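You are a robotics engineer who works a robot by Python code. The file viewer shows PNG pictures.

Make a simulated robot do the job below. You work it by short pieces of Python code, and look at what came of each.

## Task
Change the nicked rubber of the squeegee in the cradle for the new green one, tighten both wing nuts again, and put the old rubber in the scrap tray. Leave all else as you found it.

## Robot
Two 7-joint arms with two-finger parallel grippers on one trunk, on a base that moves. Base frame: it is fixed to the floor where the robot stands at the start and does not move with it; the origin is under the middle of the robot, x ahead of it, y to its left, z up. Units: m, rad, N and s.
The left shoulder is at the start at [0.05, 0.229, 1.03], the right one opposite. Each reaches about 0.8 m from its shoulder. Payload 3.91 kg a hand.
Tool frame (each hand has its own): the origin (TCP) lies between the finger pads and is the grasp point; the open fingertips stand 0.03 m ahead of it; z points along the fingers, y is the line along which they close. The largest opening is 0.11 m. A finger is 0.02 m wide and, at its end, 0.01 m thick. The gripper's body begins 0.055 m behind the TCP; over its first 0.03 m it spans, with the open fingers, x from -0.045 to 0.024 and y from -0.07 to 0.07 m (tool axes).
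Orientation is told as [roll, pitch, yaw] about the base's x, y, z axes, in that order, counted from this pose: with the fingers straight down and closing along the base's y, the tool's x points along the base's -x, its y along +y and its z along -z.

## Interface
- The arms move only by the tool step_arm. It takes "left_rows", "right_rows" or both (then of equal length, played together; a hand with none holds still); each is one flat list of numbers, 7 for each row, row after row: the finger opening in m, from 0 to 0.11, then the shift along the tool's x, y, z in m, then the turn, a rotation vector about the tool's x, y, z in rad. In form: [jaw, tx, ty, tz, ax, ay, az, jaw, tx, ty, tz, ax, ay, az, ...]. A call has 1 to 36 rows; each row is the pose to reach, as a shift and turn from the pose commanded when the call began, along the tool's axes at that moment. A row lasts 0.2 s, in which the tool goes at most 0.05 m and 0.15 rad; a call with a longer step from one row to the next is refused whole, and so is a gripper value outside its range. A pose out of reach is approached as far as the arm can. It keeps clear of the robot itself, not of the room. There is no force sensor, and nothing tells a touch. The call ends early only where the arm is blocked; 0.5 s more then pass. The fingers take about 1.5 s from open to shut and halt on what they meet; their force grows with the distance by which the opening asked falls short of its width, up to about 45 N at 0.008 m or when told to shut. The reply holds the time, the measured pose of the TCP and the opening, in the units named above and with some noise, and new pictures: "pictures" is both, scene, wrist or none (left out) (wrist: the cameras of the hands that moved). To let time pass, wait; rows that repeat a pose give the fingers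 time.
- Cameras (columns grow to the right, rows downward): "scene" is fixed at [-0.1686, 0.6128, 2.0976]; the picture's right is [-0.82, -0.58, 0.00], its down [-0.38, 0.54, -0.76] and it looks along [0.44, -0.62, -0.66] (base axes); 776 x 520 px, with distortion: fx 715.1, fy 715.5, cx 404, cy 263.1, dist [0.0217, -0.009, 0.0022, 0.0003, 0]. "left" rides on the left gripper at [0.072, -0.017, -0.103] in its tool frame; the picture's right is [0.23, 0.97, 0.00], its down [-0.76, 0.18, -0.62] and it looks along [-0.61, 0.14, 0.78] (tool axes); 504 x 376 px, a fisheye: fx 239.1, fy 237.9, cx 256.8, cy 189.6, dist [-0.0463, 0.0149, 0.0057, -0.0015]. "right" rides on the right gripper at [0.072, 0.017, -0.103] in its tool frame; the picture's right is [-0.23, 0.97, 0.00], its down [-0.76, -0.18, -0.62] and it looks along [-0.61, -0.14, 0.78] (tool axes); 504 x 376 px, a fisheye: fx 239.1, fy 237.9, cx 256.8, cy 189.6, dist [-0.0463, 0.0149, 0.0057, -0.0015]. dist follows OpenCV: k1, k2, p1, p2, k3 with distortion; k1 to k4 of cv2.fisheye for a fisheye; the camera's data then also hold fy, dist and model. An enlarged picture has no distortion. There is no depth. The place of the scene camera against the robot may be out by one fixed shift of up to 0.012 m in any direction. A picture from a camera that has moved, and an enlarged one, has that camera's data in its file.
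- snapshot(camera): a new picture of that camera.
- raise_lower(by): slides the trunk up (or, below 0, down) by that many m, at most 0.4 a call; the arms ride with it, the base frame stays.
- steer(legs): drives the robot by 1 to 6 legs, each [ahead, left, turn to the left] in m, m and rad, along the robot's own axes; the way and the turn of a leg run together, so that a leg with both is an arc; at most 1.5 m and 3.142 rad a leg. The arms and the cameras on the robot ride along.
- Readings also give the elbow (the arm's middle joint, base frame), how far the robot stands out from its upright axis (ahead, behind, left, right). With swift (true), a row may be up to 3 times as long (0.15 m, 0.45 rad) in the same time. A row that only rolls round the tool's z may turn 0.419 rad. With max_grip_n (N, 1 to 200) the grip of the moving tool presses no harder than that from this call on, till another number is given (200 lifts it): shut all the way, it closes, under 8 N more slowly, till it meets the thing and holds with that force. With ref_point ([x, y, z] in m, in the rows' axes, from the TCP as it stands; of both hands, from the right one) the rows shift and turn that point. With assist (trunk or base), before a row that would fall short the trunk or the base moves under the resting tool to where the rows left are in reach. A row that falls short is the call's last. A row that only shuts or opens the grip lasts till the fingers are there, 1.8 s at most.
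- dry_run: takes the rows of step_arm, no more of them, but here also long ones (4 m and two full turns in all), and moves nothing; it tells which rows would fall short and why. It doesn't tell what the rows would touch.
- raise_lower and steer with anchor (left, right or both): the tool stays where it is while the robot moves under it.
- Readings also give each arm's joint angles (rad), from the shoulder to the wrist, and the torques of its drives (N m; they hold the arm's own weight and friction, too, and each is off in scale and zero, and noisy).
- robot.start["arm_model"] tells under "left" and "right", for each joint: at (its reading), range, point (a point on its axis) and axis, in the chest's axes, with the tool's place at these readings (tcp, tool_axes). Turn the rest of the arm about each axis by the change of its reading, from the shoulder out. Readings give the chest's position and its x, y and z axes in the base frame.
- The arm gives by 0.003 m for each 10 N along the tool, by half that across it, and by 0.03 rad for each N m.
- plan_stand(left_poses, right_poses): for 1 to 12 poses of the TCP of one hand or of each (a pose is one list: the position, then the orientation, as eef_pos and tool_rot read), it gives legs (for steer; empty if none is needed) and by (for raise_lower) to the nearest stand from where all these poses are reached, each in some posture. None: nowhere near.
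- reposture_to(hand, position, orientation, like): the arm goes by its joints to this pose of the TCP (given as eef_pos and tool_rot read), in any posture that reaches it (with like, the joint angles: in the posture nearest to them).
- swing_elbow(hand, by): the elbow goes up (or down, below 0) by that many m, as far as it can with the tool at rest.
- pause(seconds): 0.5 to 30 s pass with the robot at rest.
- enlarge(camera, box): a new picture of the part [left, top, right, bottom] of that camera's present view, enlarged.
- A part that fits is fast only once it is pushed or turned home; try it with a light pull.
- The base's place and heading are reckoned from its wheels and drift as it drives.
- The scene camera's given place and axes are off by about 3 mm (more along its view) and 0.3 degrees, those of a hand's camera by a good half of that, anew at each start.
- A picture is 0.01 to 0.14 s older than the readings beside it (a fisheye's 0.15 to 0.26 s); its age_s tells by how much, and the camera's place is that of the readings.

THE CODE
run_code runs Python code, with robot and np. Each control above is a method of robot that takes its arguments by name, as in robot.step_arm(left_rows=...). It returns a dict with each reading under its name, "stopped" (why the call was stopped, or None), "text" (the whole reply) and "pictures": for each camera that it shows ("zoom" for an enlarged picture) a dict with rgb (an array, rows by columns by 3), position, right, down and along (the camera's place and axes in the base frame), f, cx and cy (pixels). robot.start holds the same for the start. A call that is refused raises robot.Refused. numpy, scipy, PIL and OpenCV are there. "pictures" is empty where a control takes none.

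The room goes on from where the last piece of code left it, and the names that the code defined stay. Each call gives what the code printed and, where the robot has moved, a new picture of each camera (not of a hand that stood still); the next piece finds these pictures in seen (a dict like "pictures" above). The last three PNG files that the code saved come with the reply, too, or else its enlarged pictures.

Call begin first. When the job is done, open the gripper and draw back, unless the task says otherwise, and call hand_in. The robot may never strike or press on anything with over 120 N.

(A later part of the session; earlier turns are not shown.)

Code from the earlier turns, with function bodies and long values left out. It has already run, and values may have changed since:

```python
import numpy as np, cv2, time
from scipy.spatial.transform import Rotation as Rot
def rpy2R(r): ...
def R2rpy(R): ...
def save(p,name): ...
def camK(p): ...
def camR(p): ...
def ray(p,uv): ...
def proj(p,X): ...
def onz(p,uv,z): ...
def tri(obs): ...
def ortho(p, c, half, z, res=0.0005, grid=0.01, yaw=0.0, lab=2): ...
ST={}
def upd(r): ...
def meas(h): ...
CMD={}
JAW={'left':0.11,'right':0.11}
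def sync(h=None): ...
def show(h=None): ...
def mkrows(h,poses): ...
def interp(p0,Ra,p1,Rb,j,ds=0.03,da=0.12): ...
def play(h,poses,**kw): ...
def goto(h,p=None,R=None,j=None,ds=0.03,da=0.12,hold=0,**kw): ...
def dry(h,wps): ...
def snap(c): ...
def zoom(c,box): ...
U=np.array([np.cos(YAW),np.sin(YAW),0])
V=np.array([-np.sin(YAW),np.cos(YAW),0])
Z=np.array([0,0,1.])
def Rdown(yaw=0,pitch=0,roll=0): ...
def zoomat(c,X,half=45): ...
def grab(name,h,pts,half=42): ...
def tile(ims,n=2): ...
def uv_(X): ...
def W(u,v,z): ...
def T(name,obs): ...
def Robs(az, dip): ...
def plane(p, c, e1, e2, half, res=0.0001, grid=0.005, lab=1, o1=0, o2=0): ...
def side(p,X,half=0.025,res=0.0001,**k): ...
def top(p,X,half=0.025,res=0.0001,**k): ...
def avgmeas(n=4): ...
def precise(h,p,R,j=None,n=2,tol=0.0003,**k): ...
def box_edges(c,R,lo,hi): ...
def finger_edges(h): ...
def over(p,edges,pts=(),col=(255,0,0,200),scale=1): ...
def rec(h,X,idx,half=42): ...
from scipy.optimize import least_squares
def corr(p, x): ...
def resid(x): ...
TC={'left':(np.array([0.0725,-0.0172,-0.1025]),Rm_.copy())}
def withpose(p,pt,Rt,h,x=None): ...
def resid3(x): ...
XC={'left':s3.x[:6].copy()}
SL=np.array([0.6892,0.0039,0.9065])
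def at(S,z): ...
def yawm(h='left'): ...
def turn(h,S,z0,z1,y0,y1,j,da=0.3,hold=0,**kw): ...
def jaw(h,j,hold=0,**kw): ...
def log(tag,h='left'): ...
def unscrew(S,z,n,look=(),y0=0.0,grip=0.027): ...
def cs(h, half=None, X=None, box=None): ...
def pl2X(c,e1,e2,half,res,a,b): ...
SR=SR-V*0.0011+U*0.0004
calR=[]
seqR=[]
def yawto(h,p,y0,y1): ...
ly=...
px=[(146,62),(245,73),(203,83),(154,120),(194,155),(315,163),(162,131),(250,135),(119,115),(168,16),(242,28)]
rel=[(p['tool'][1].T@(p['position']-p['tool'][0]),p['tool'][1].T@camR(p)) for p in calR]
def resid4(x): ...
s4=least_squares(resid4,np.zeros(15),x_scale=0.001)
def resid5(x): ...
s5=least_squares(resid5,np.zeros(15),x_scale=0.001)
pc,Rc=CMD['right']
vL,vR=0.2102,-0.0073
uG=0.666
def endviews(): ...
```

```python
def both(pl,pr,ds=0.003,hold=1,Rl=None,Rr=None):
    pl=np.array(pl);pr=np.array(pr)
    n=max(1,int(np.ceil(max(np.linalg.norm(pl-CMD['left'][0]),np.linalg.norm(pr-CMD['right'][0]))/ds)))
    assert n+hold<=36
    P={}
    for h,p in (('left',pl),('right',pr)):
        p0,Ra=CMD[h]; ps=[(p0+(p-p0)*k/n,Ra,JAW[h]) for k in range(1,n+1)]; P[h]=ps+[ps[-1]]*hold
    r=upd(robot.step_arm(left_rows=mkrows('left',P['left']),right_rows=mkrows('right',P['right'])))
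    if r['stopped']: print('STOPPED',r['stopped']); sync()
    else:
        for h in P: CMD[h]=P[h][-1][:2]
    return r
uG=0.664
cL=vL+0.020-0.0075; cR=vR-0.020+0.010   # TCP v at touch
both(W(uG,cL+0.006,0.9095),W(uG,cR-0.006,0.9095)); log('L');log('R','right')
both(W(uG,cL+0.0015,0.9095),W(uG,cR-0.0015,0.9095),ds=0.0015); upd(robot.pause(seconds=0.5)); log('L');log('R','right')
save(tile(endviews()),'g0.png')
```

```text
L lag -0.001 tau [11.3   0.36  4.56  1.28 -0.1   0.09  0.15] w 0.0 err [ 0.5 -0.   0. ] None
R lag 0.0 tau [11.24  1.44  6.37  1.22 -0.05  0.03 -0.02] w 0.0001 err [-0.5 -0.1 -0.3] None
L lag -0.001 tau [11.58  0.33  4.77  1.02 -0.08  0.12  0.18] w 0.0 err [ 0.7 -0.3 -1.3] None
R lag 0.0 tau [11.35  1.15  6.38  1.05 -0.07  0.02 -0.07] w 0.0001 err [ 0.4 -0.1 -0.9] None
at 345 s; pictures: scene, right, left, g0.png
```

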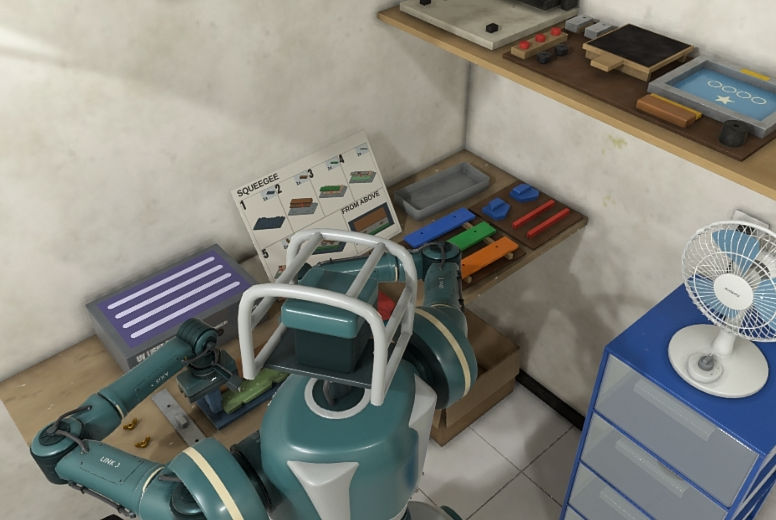

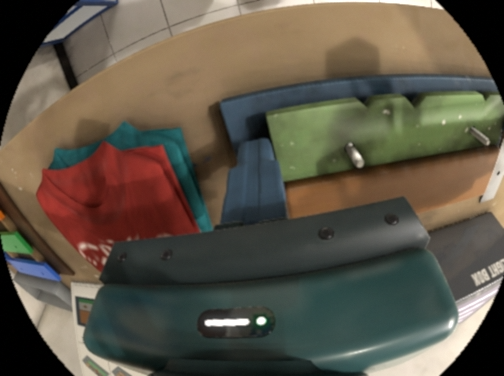

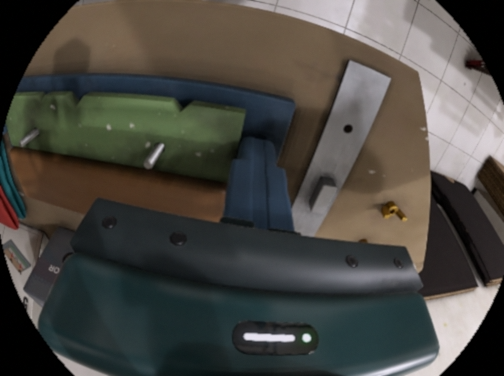

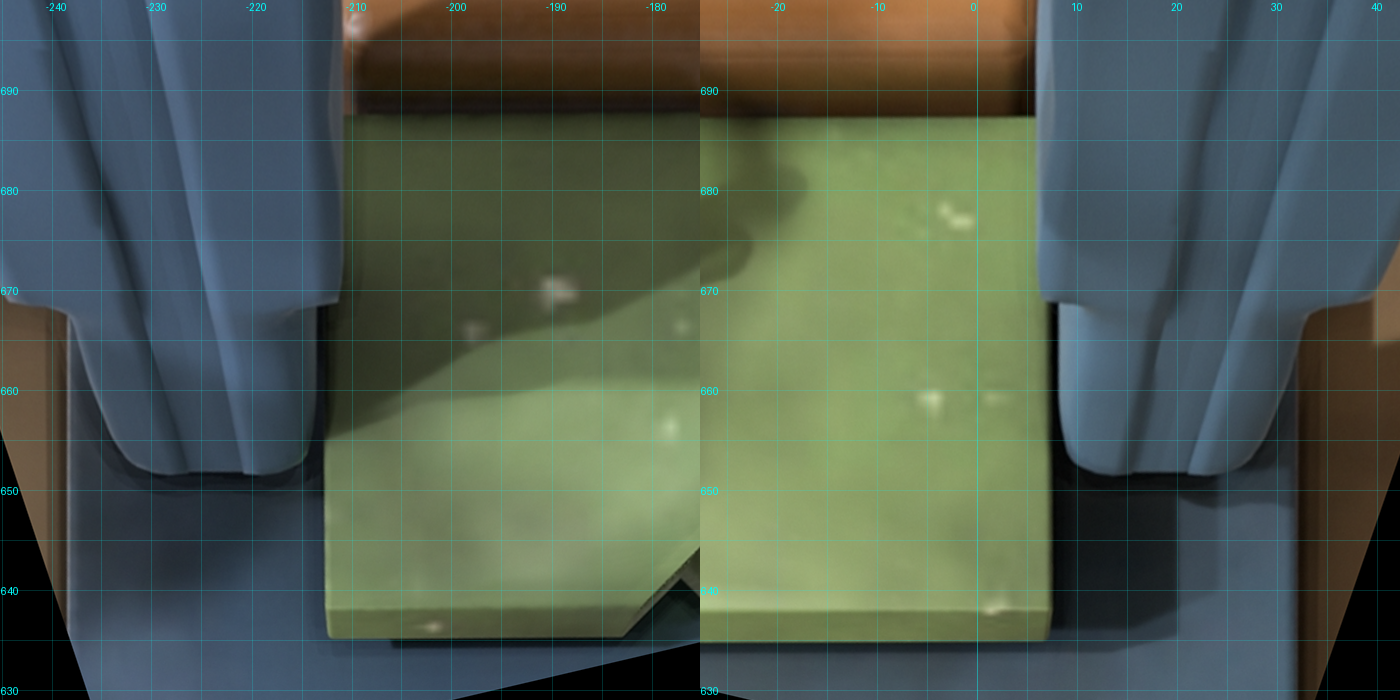

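```python
sq=0.0017
both(W(uG,cL-sq,0.9095),W(uG,cR+sq,0.9095),ds=0.001,hold=2); log('L');log('R','right')
both(W(uG,cL-sq,0.9145),W(uG,cR+sq,0.9145),ds=0.001,hold=1); upd(robot.pause(seconds=0.5)); log('L');log('R','right')
def midviews():
    return [cs('left',55,at(SL,0.886)+V*0.025),cs('right',55,at(SR,0.886)-V*0.025)]
save(tile(endviews()),'g0.png')
save(tile([np.rot90(p['rgb'],2) for p in midviews()]),'g1.png')
```

```text
L lag 0.001 tau [11.66 -1.16  4.92  1.64  0.16 -0.38  0.18] w 0.0 err [ 0.5  1.1 -0.5] None
R lag 0.0 tau [12.16 -0.92  6.89  1.53  0.24  0.54  0.  ] w 0.0001 err [-0.4 -1.3 -0.6] None
L lag 0.001 tau [11.57 -0.91  5.13  1.5   0.15 -0.3   0.15] w 0.0 err [-2.1  0.3 -0.8] None
R lag 0.001 tau [11.86  0.27  6.69  1.4   0.13  0.43 -0.02] w 0.0001 err [-0.8 -1.4  0.4] None
at 349 s; pictures: scene, right, left, g0.png, g1.png
```

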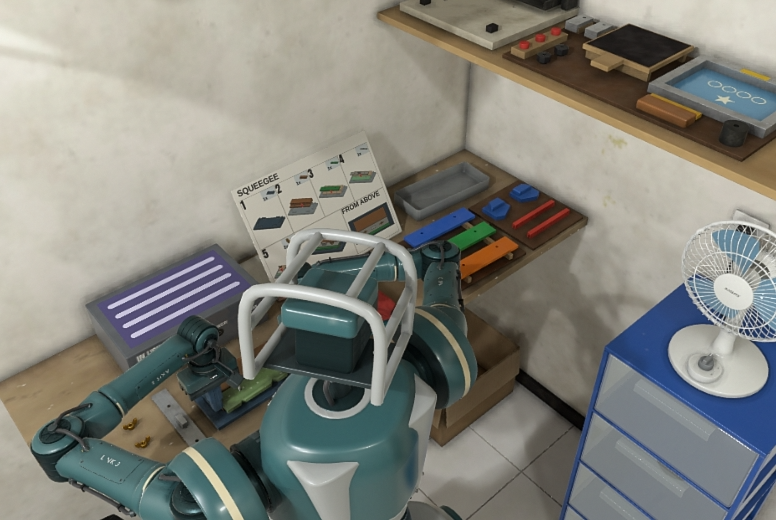

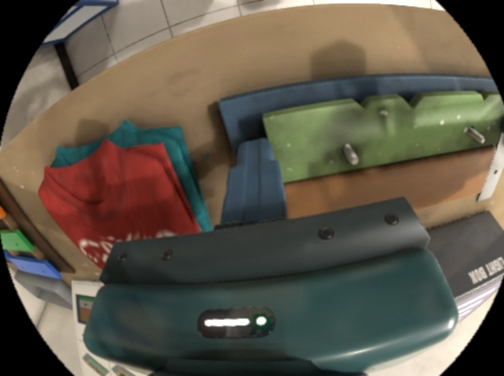

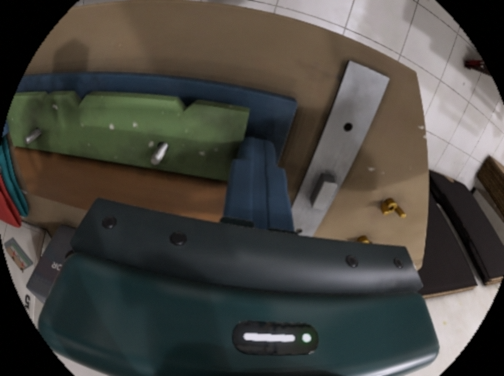

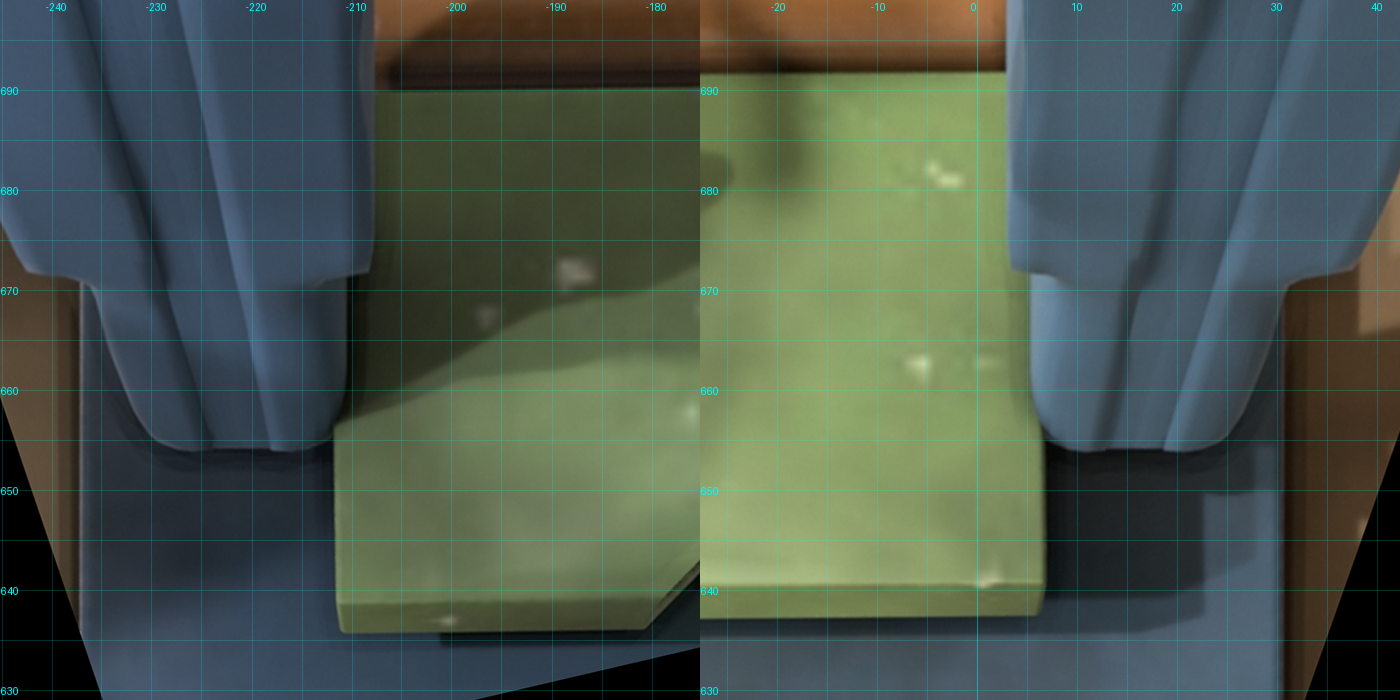

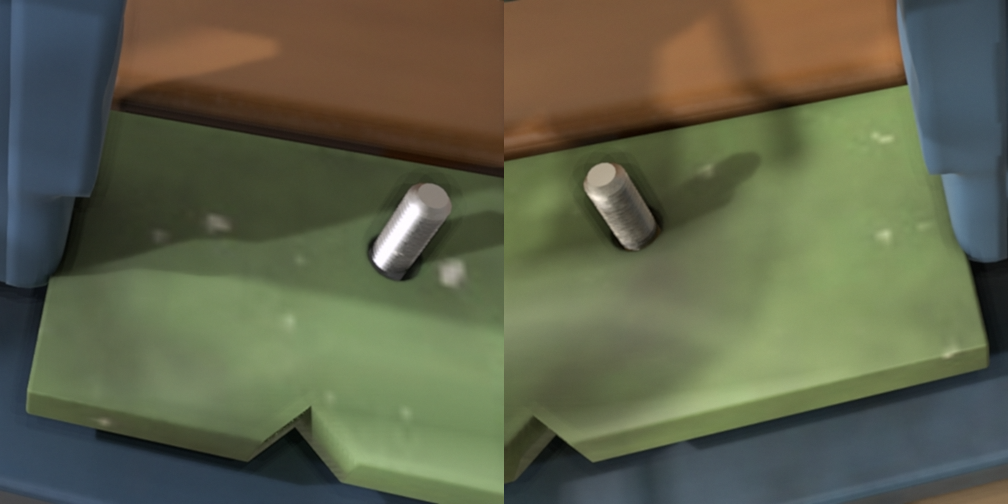

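```python
sq=0.0035
both(W(uG,cL-sq,0.9145),W(uG,cR+sq,0.9145),ds=0.001,hold=1); log('L');log('R','right')
ims=[]
for z in [0.922,0.930]:
    both(W(uG,cL-sq,z),W(uG,cR+sq,z),ds=0.0015,hold=1); upd(robot.pause(seconds=0.5)); log('L');log('R','right')
    ims+=[np.rot90(p['rgb'],2) for p in midviews()]
save(tile(ims),'g1.png')
```

```text
L lag 0.002 tau [12.05 -3.51  5.85  1.49  0.28 -1.19  0.1 ] w 0.0 err [1.2 2.6 1.1] None
R lag 0.0 tau [12.32 -2.24  7.12  1.88  0.52  1.26 -0.01] w 0.0001 err [-0.6 -3.1 -0.1] None
L lag 0.002 tau [11.93 -2.74  5.91  1.61  0.24 -1.18  0.14] w 0.0 err [0.3 1.4 0. ] None
R lag 0.0 tau [12.05 -2.26  7.47  1.82  0.49  1.34 -0.03] w 0.0001 err [-0.5 -2.6 -1.1] None
L lag 0.002 tau [11.91 -3.04  5.78  1.44  0.25 -1.09  0.15] w 0.0 err [ 1.8  1.6 -1.4] None
R lag 0.0 tau [11.88 -1.44  7.24  1.92  0.45  1.21 -0.03] w 0.0001 err [-0.2 -1.6 -0.5] None
at 354 s; pictures: scene, right, left, g1.png
```

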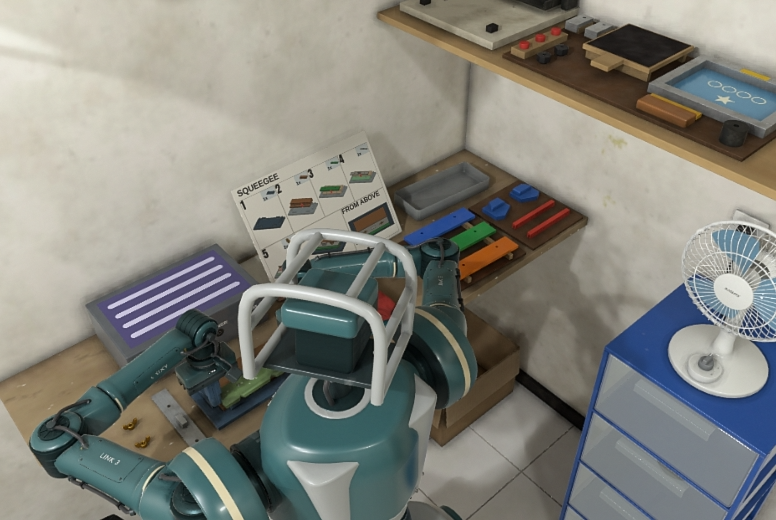

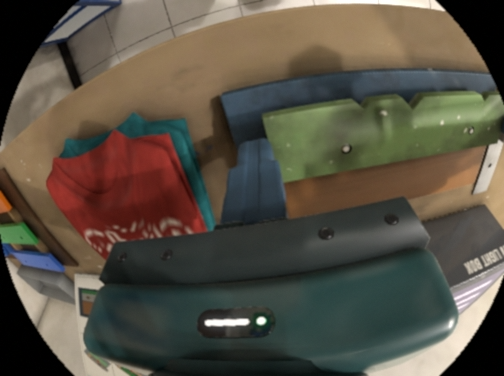

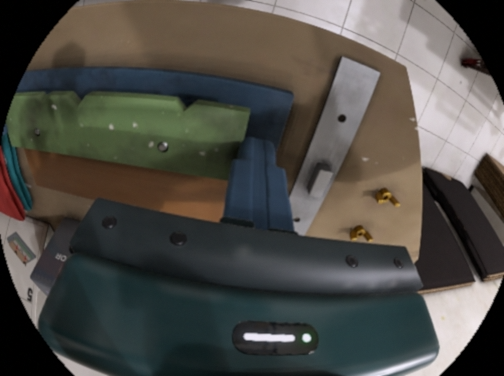

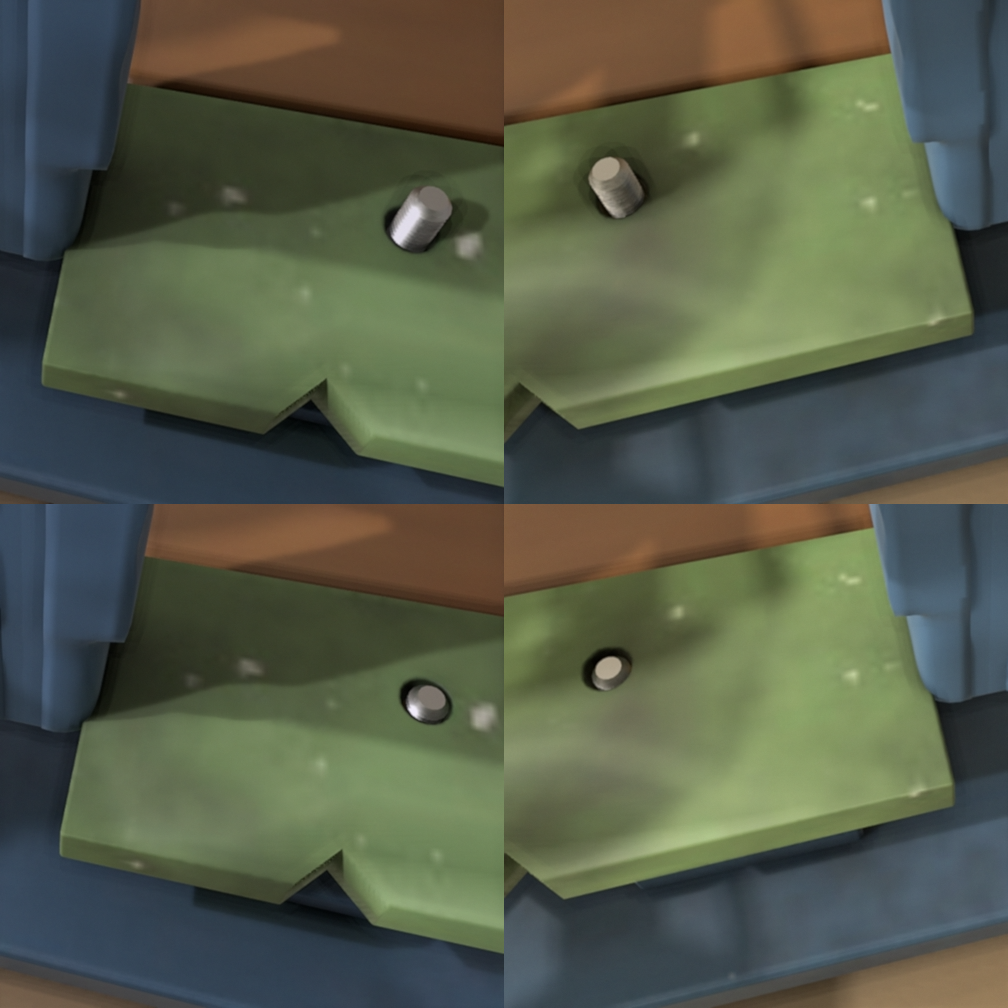

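```python
both(W(uG,cL-sq,0.946),W(uG,cR+sq,0.946),ds=0.002); log('L');log('R','right')
uH=0.724
both(W(uH,cL-sq,0.946),W(uH,cR+sq,0.946),ds=0.005); log('L');log('R','right')
both(W(uH,cL-sq,0.932),W(uH,cR+sq,0.932),ds=0.003); upd(robot.pause(seconds=0.5)); log('L');log('R','right')
```

```text
L lag 0.0 tau [12.14 -2.31  5.95  1.6   0.28 -1.11  0.16] w 0.0 err [ 1.   2.2 -1.4] None
R lag 0.002 tau [12.1  -2.33  7.34  1.53  0.56  1.18 -0.01] w 0.0001 err [-0.4 -1.9 -0.5] None
L lag 0.002 tau [13.41 -3.7   5.92  1.57  0.45 -1.03  0.15] w 0.0 err [ 1.2  1.9 -1.3] None
R lag 0.0 tau [13.62 -1.86  7.63  2.13  0.67  1.14 -0.03] w 0.0001 err [-0.9 -2.2 -0.3] None
L lag 0.002 tau [12.98 -2.84  5.81  1.7   0.39 -0.94  0.14] w 0.0 err [ 1.5  2.8 -1.3] None
R lag 0.002 tau [13.45 -1.95  7.44  1.79  0.61  1.   -0.02] w 0.0001 err [-0.1 -2.6  0.2] None
at 361 s; pictures: scene, right, left
```

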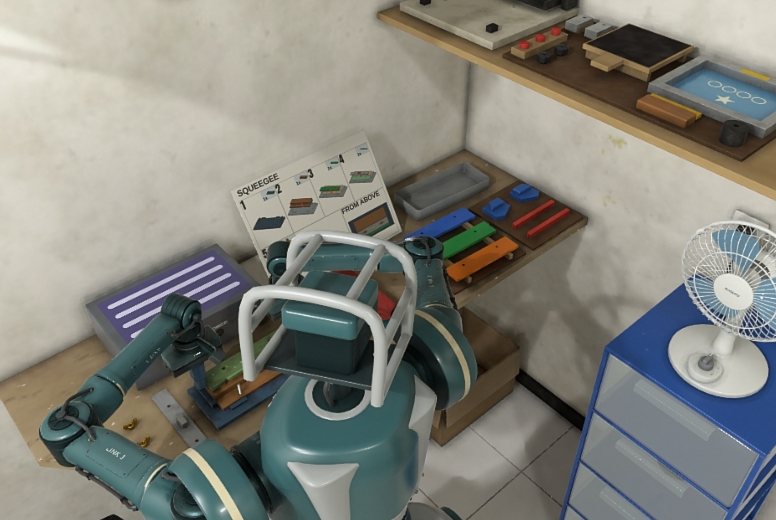

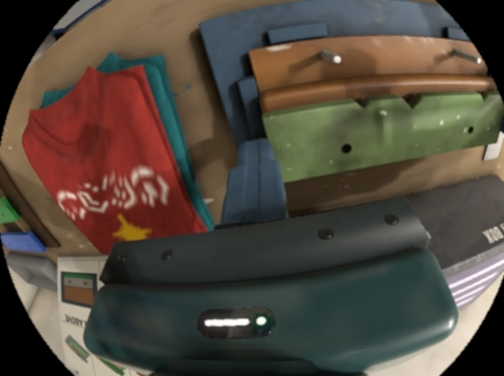

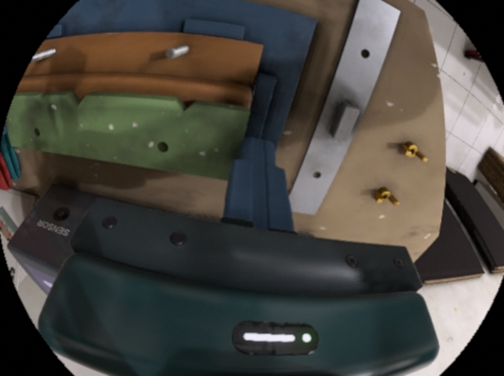

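```python
uH=0.721
for z in [0.929,0.9275,0.9265]:
    both(W(uH,cL-sq,z),W(uH,cR+sq,z),ds=0.0015); log('L');log('R','right')
both(W(uH,cL+0.012,0.9265),W(uH,cR-0.012,0.9265),ds=0.002)
both(W(uH,cL+0.012,0.98),W(uH,cR-0.012,0.98),ds=0.02)
goto('left',W(0.66,0.36,1.0),ds=0.03)
goto('right',W(uH,0.102,0.975),Rdown(np.pi/2),j=0.07,da=0.14); upd(robot.pause(seconds=0.5)); show('right')
X=W(uH,0.102,0.904); p=cs('right')
save(plane(p,X,-V,U,(0.13,0.07),res=0.0002,grid=0.01,lab=2,o1=-0.102,o2=uH),'g0.png')
```

```text
L lag 0.0 tau [12.77 -2.31  5.64  1.74  0.31 -0.92  0.19] w 0.0 err [ 2.   2.5 -0.4] None
R lag 0.002 tau [13.08 -1.51  7.62  1.95  0.53  1.   -0.03] w 0.0001 err [ 0.2 -2.2 -1.4] None
L lag 0.0 tau [12.8  -2.93  5.87  1.85  0.45 -1.03  0.14] w 0.0 err [ 1.6  2.6 -0.9] None
R lag 0.002 tau [12.84 -2.68  7.39  1.83  0.54  1.16 -0.02] w 0.0001 err [-0.5 -2.1  0.2] None
L lag 0.002 tau [11.99 -3.39  5.34  1.67  0.47 -1.15  0.12] w 0.0 err [2.1 2.5 0.3] None
R lag 0.0 tau [13.02 -3.    7.46  1.74  0.62  1.27 -0.07] w 0.0001 err [ 0.1 -3.  -1.1] None
right pos [ 0.7251 -0.0675  0.9754] rpy [-0.006 -0.002  1.334] w 0.0695 err mm [ 0.  -0.3  0.4] rot [ 0.001 -0.006 -0.004]
   q [ 1.478  0.417 -1.41   1.602  1.485 -1.691 -0.398] tau [13.96 -0.01  6.87  0.48 -0.06 -0.02 -0.02] elb [ 0.531  -0.2953  1.1278]
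   t 370.5 stopped None base [0.2784, 0.1115, -0.233] chest [0.2796, 0.1097, 1.1543]
at 370 s; pictures: scene, right, left, g0.png
```

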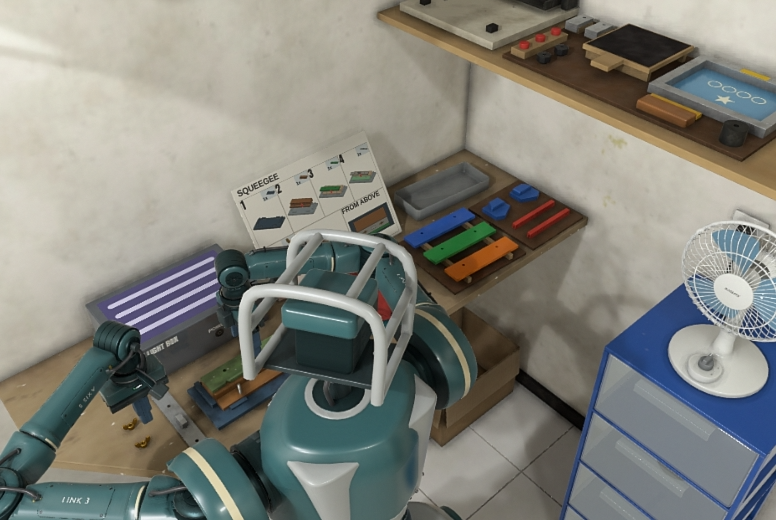

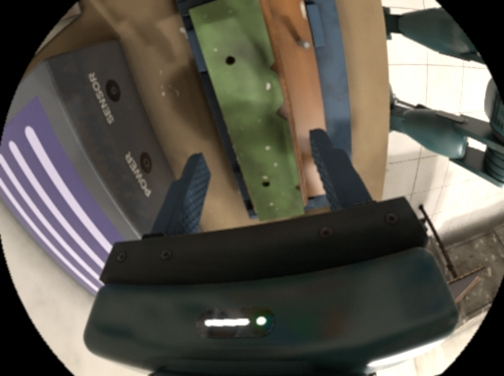

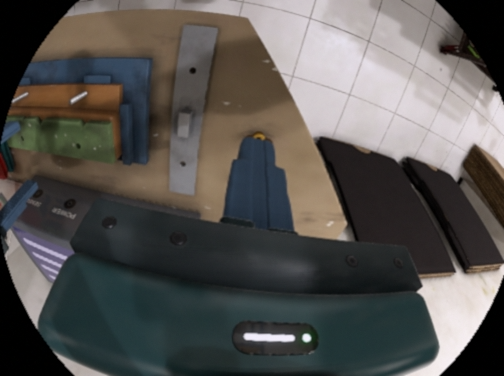

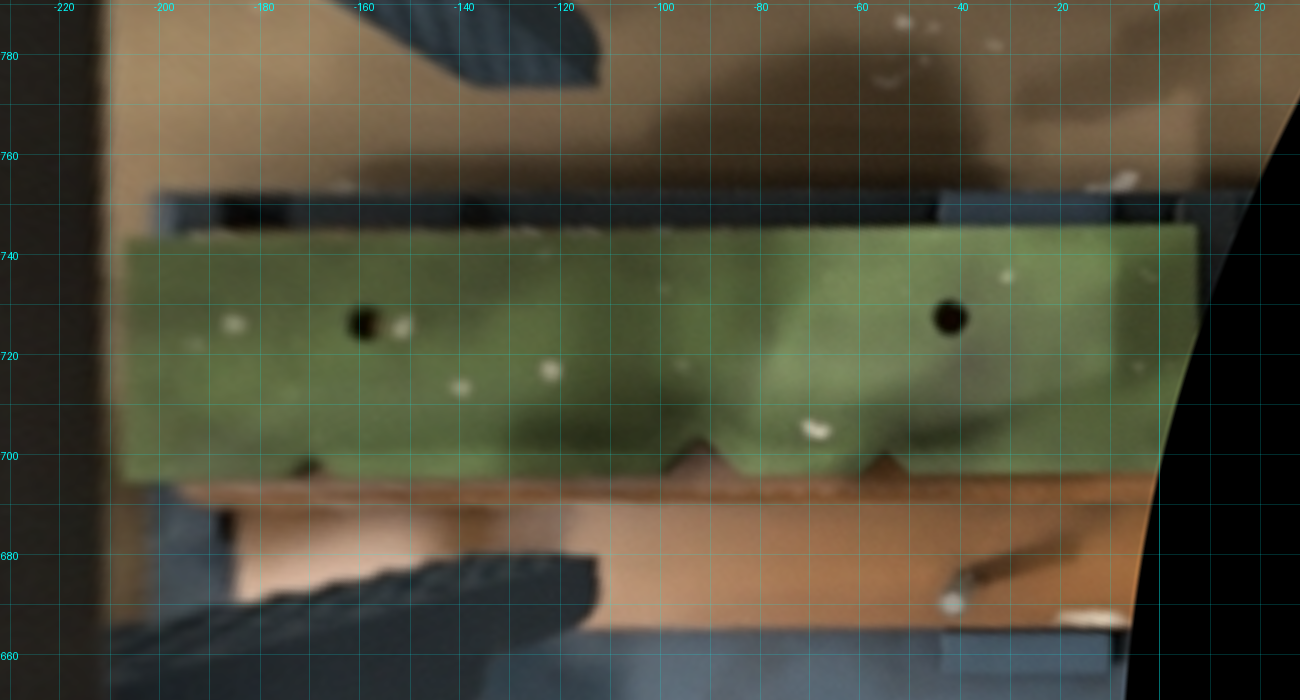

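```python
G=W(0.7207,0.107,0)
goto('right',at(G,0.935),Rdown(np.pi/2-0.008),ds=0.015)
for z in [0.928,0.926,0.9245]:
    goto('right',at(G,z),ds=0.003,hold=1); log(str(z),'right')
jaw('right',0.04,hold=1); log('shut','right')
goto('right',at(G,0.94),ds=0.004); goto('right',at(G,1.0),ds=0.02); log('up','right')
ps2=zoom('scene',[385,150,565,295]); save(ps2,'g1.png')
save(plane(ps2,W(0.80,-0.62,0.88),-V,U,(0.35,0.27),res=0.0006,grid=0.05,lab=1,o1=0.62,o2=0.80),'g0.png')
```

```text
0.928 lag -0.005 tau [14.02  0.    6.68  1.44 -0.12  0.06  0.01] w 0.0695 err [ 0.4 -0.   0.7] None
0.926 lag -0.005 tau [13.97 -0.49  6.51  0.73 -0.13  0.05 -0.06] w 0.0695 err [ 0.4 -0.4 -0.8] None
0.9245 lag -0.005 tau [13.87  0.05  6.65  0.66 -0.12  0.03 -0.07] w 0.0695 err [ 0.5 -0.7  1. ] None
shut lag -0.005 tau [14.43 -0.56  6.7   0.78 -0.2   0.03 -0.06] w 0.0492 err [ 0.5 -0.7  0.9] None
up lag -0.005 tau [14.97  0.22  7.17  0.48 -0.15  0.06 -0.03] w 0.0492 err [ 0.8 -1.1 -1.4] None
at 377 s; pictures: scene, right, g1.png, g0.png
```

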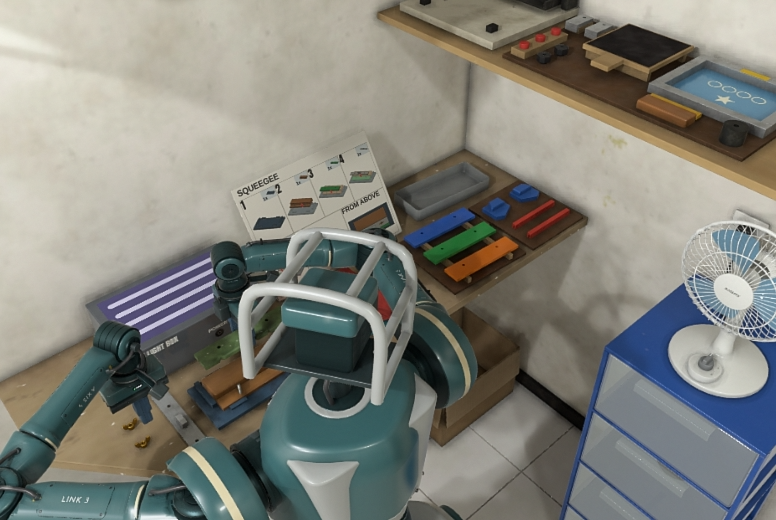

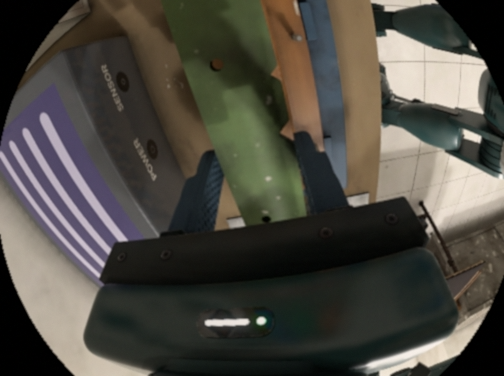

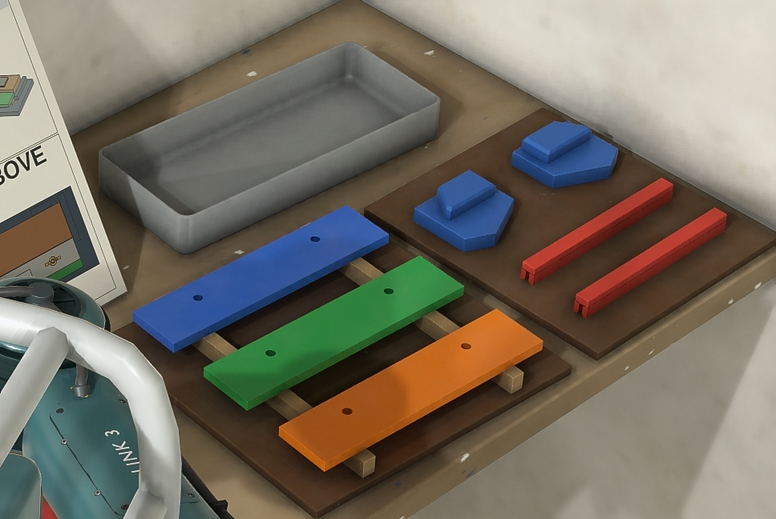

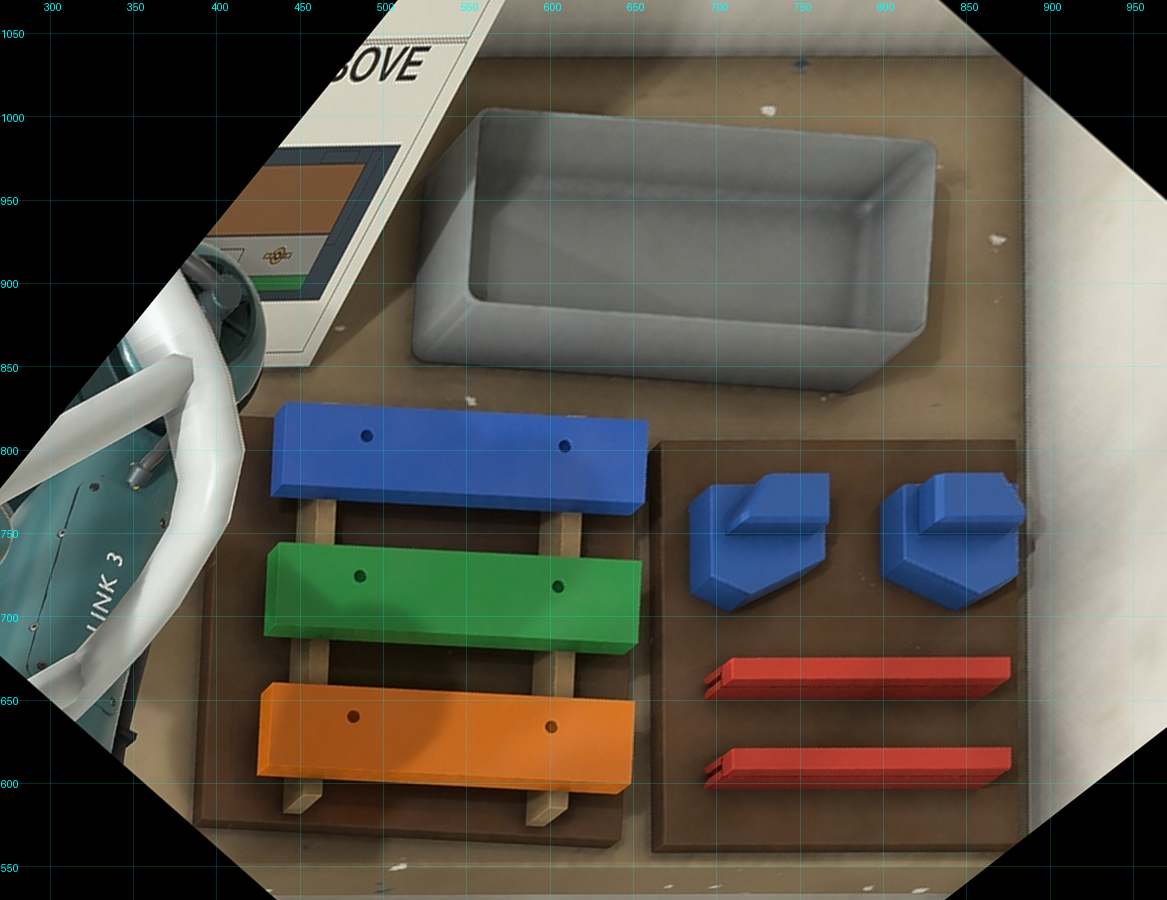

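```python
TR=W(0.927,-0.68,0.885)
def pose(p,R): return list(map(float,p))+list(map(float,R2rpy(R)))
r=robot.plan_stand(right_poses=[pose(TR,Rdown(np.pi/2-0.066)),pose(TR+Z*0.08,Rdown(np.pi/2-0.066)),pose(W(0.715,-0.545,0.905),Rdown(np.pi/2-0.05))]); print(r['text'])
goto('left',W(0.56,0.36,1.06),Rdown(0,pitch=0.0)); 
goto('left',W(0.52,0.30,1.08),Rot.from_rotvec(V*0.75).as_matrix()@Rdown(0)); upd(robot.pause(seconds=0.5)); show('left')
p=cs('left')
save(plane(p,W(0.3,-0.1,0.05),-V,U,(0.9,0.6),res=0.0015,grid=0.1,lab=1,o1=0.1,o2=0.3),'g0.png')
print(uv_(np.array(ST['chest position'])))
```

```text
legs: [[0.075, -0.375, 0.0], [0.0, 0.0, 0.524]]
by: 0.0
left pos [0.5758 0.1724 1.0791] rpy [-0.006  0.752 -0.239] w 0.0 err mm [ 0.6  0.6 -0.9] rot [-0.004  0.003 -0.002]
   q [ 1.62   0.675 -1.405  1.953 -0.698  1.881 -1.663] tau [10.08  0.34  4.21 -0.49  0.55  0.17  0.17] elb [0.668  0.4344 1.1656]
   t 380.5 stopped None base [0.2784, 0.1115, -0.233] chest [0.2789, 0.1103, 1.149]
[0.2459 0.1717 1.149 ]
at 380 s; pictures: scene, left, g0.png
```

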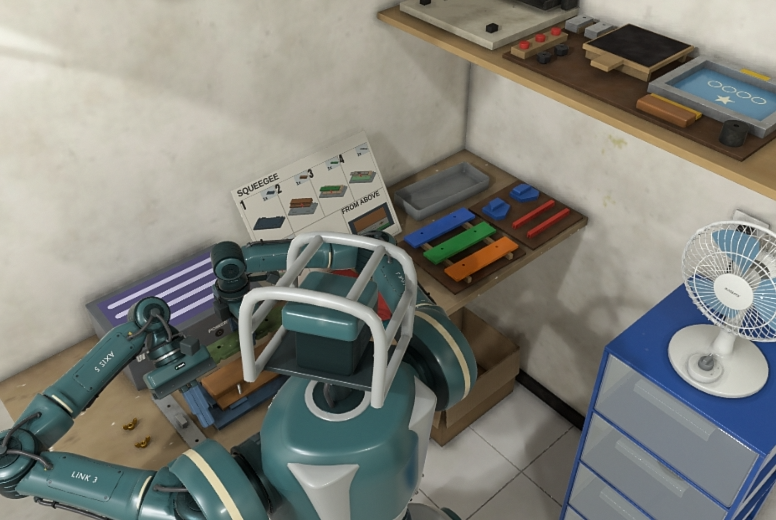

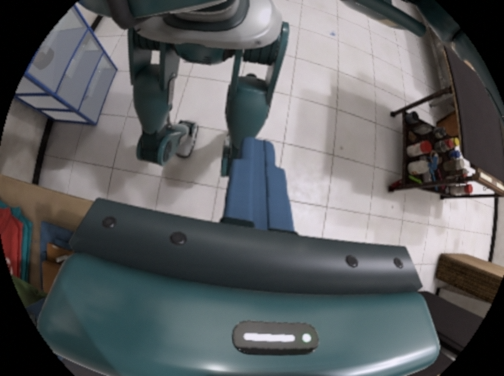

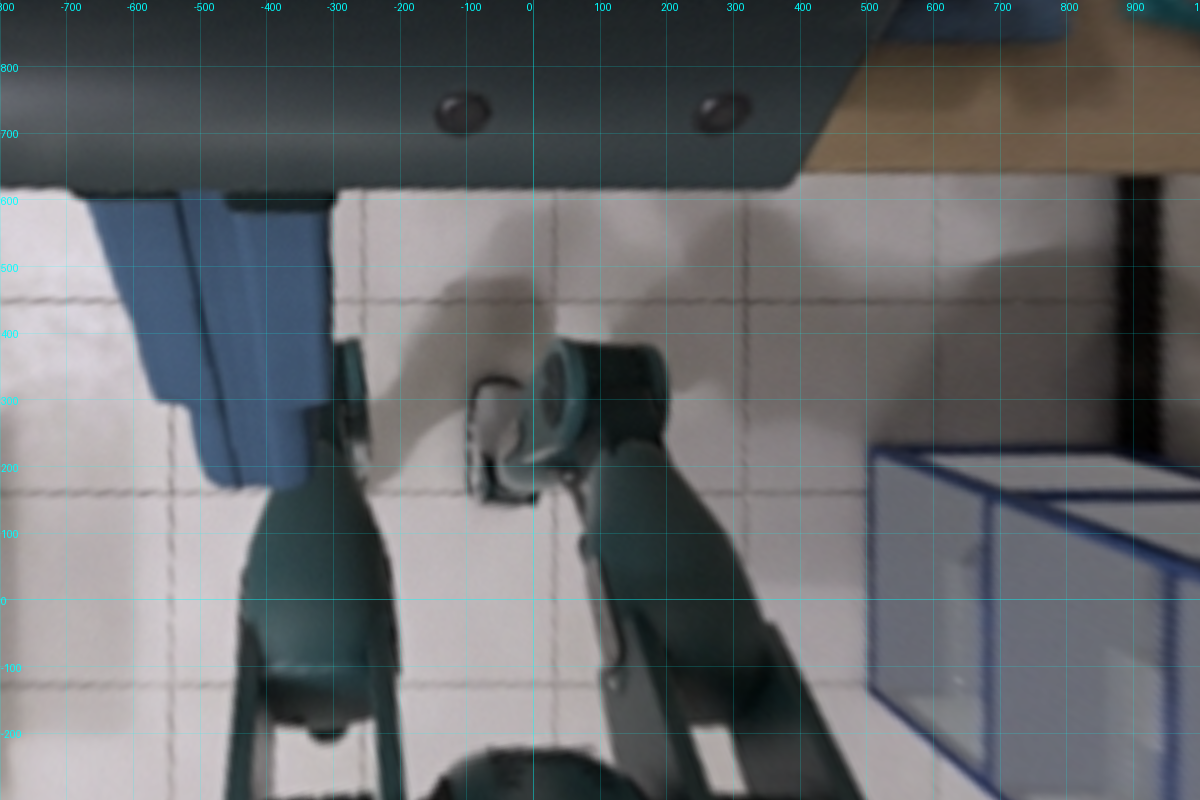

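```python
goto('left',W(0.53,0.30,1.08),Rdown(0))
goto('right',W(0.63,-0.08,1.03),Rdown(np.pi/2),ds=0.03); show()
def basepose(): 
    b=ST['robot x, y, heading']; return np.array([b[0],b[1],0]),b[2]
def drive(legs):
    b0,h0=basepose(); off={h:(CMD[h][0]-b0,CMD[h][1]) for h in CMD}
    r=upd(robot.steer(legs=legs)); print('steer',r['stopped']); upd(robot.pause(seconds=1.0))
    b1,h1=basepose(); Rz=Rot.from_euler('z',h1-h0).as_matrix()
    for h in CMD: CMD[h]=(b1+Rz@off[h][0],Rz@off[h][1])
    print('base uv',uv_(b1),h1); show()
drive([[0.04,-0.41,0],[0.08,0,0]])
```

```text
left pos [0.5859 0.1692 1.0796] rpy [ 0.002  0.004 -0.235] w 0.0 err mm [ 1.  -0.3 -0.4] rot [ 0.003  0.003 -0.002]
   q [ 1.796  0.735 -1.321  2.314 -1.169  1.745 -1.506] tau [ 8.69 -1.11  3.2  -1.89 -0.08  0.16  0.2 ] elb [0.6548 0.4561 1.2097]
right pos [ 0.5952 -0.2217  1.0309] rpy [-0.002  0.001  1.336] w 0.0492 err mm [0.7 1.6 0.9] rot [-0.001 -0.002 -0.002]
   q [ 1.492  1.054 -1.236  2.08   1.665 -1.822 -0.539] tau [10.74 -0.03  6.34 -0.76 -0.02 -0.08  0.  ] elb [ 0.3819 -0.4157  1.1447]
   t 384.1 stopped None base [0.2784, 0.1115, -0.233] chest [0.2786, 0.1113, 1.152]
steer stopped in leg 1: the robot was blocked (the scanner: something stands in the base's way); the commanded pose is now the measured one
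base uv [ 0.2865 -0.2414  0.    ] -0.229
left pos [ 0.5292 -0.242   1.08  ] rpy [ 0.004  0.002 -0.232] w 0.0 err mm [-0.1 -0.2  0. ] rot [ 0.004  0.001 -0.003]
   q [ 1.796  0.735 -1.323  2.314 -1.169  1.745 -1.506] tau [ 8.34 -0.67  3.32 -1.89 -0.06  0.12  0.17] elb [0.5954 0.0455 1.2123]
right pos [ 0.5405 -0.6325  1.0309] rpy [-0.002  0.003  1.338] w 0.0492 err mm [0.1 2.  0.9] rot [-0.003 -0.001 -0.004]
   q [ 1.492  1.051 -1.237  2.079  1.665 -1.822 -0.538] tau [10.37  0.03  6.34 -0.35 -0.08 -0.01 -0.03] elb [ 0.3265 -0.8305  1.1456]
   t 393.2 stopped None base [0.223, -0.301, -0.229] chest [0.2225, -0.3014, 1.1513]
at 393 s; pictures: scene, right, left
```

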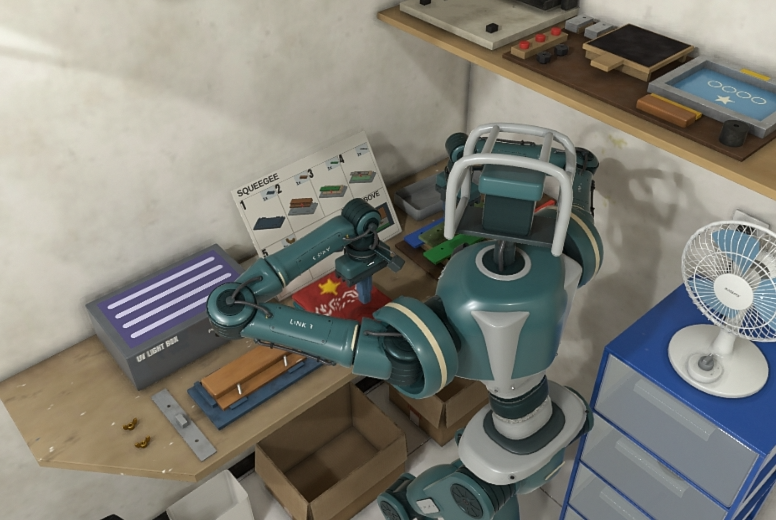

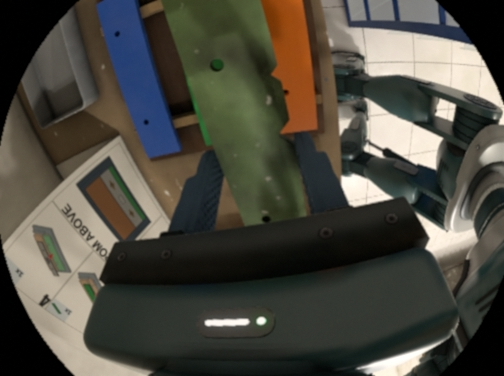

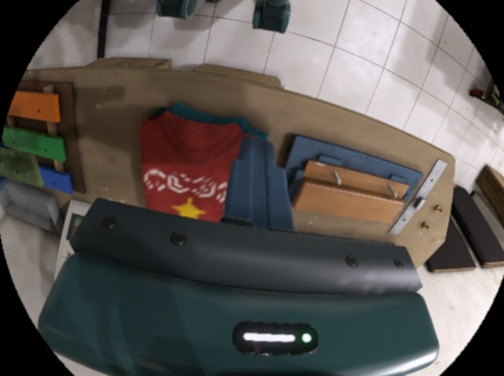

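```python
drive([[0.075,0.015,0]])
print(ST['stands out'])
Rt=Rdown(np.pi/2-0.066)
print(dry('right',[(at(TR,0.98),Rt),(at(TR,0.885),Rt)]))
```

```text
steer None
base uv [ 0.3597 -0.2289  0.    ] -0.226
left pos [ 0.6033 -0.244   1.0784] rpy [ 0.002  0.002 -0.23 ] w 0.0 err mm [ 0.1  1.6 -1.6] rot [ 0.002  0.001 -0.004]
   q [ 1.796  0.735 -1.323  2.314 -1.169  1.745 -1.506] tau [ 8.23 -0.7   3.34 -1.98 -0.06  0.13  0.15] elb [0.6719 0.0412 1.2108]
right pos [ 0.6159 -0.6354  1.0315] rpy [-0.002  0.003  1.338] w 0.0492 err mm [0.4 3.  1.5] rot [-0.003 -0.001 -0.007]
   q [ 1.492  1.051 -1.237  2.079  1.665 -1.822 -0.538] tau [10.26  0.09  6.39 -0.58 -0.09 -0.03 -0.04] elb [ 0.4014 -0.8268  1.1454]
   t 395.5 stopped None base [0.2971, -0.3058, -0.226] chest [0.2967, -0.3049, 1.1508]
[0.442, 0.295, 0.487, 0.556]
every row is in reach
at 396 s; pictures: scene, right, left
```

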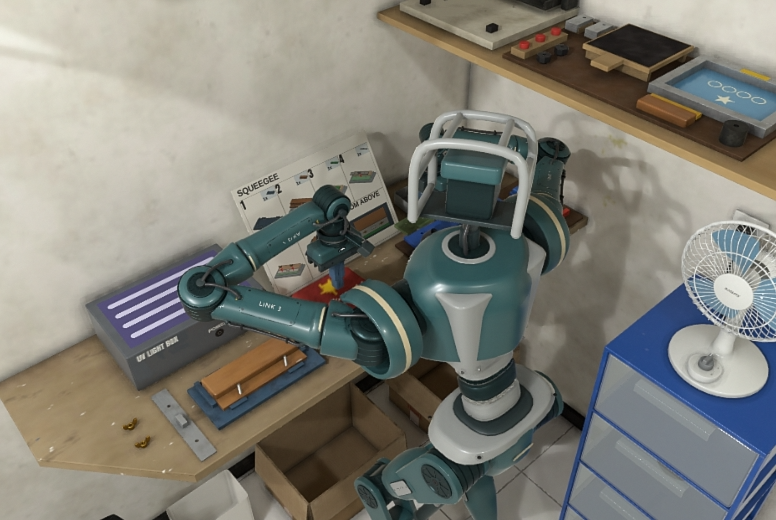

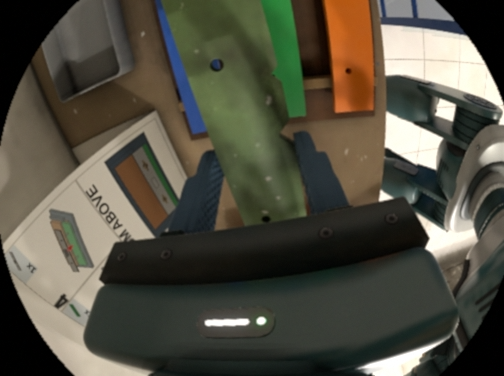

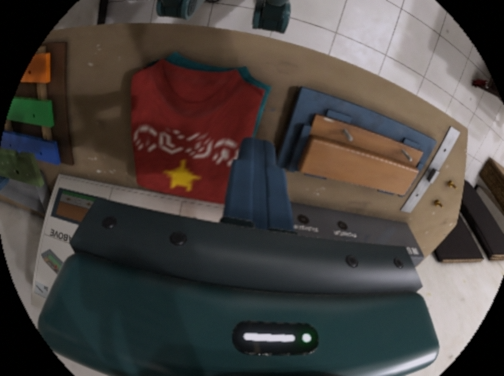

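```python
pc,Rc=CMD['right']; CMD['right']=(pc+np.array([0.0003,0.002,0.0]),Rot.from_rotvec([-0.002,0,-0.005]).as_matrix()@Rc)
goto('right',W(0.82,-0.62,1.03),Rt,ds=0.025); upd(robot.pause(seconds=0.5)); show('right'); print(uv_(np.array(ST['right_elbow'])))
q1=cs('right')
goto('right',W(0.85,-0.70,1.0),Rt,ds=0.025); upd(robot.pause(seconds=0.5)); show('right'); print(uv_(np.array(ST['right_elbow'])))
q2=cs('right')
save(tile([plane(q,W(0.93,-0.68,0.89),-V,U,(0.26,0.16),res=0.0005,grid=0.02,lab=2,o1=0.68,o2=0.93) for q in (q1,q2)],1),'g0.png')
```

```text
right pos [ 0.6541 -0.7919  1.0312] rpy [-0.004  0.003  1.27 ] w 0.0492 err mm [-0.6  0.7  1.2] rot [-0.004 -0.003 -0.002]
   q [ 1.463  1.164 -1.211  1.644  1.541 -1.833 -1.033] tau [11.09  0.72  6.93  0.43 -0.1  -0.01 -0.05] elb [ 0.3665 -0.8422  1.1387]
   t 397.8 stopped None base [0.2971, -0.3058, -0.226] chest [0.2967, -0.3049, 1.1508]
[ 0.5511 -0.7348  1.1387]
right pos [ 0.6649 -0.8774  1.0004] rpy [-0.001  0.003  1.271] w 0.0492 err mm [-0.5 -0.1  0.4] rot [-0.003 -0.    -0.001]
   q [ 1.417  1.147 -1.22   1.337  1.456 -1.758 -1.335] tau [12.05  1.81  6.78  0.81 -0.11 -0.03 -0.02] elb [ 0.3714 -0.8391  1.1371]
   t 399.6 stopped None base [0.2971, -0.3058, -0.226] chest [0.2967, -0.3049, 1.1508]
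[ 0.5551 -0.7307  1.1371]
at 400 s; pictures: scene, right, g0.png
```

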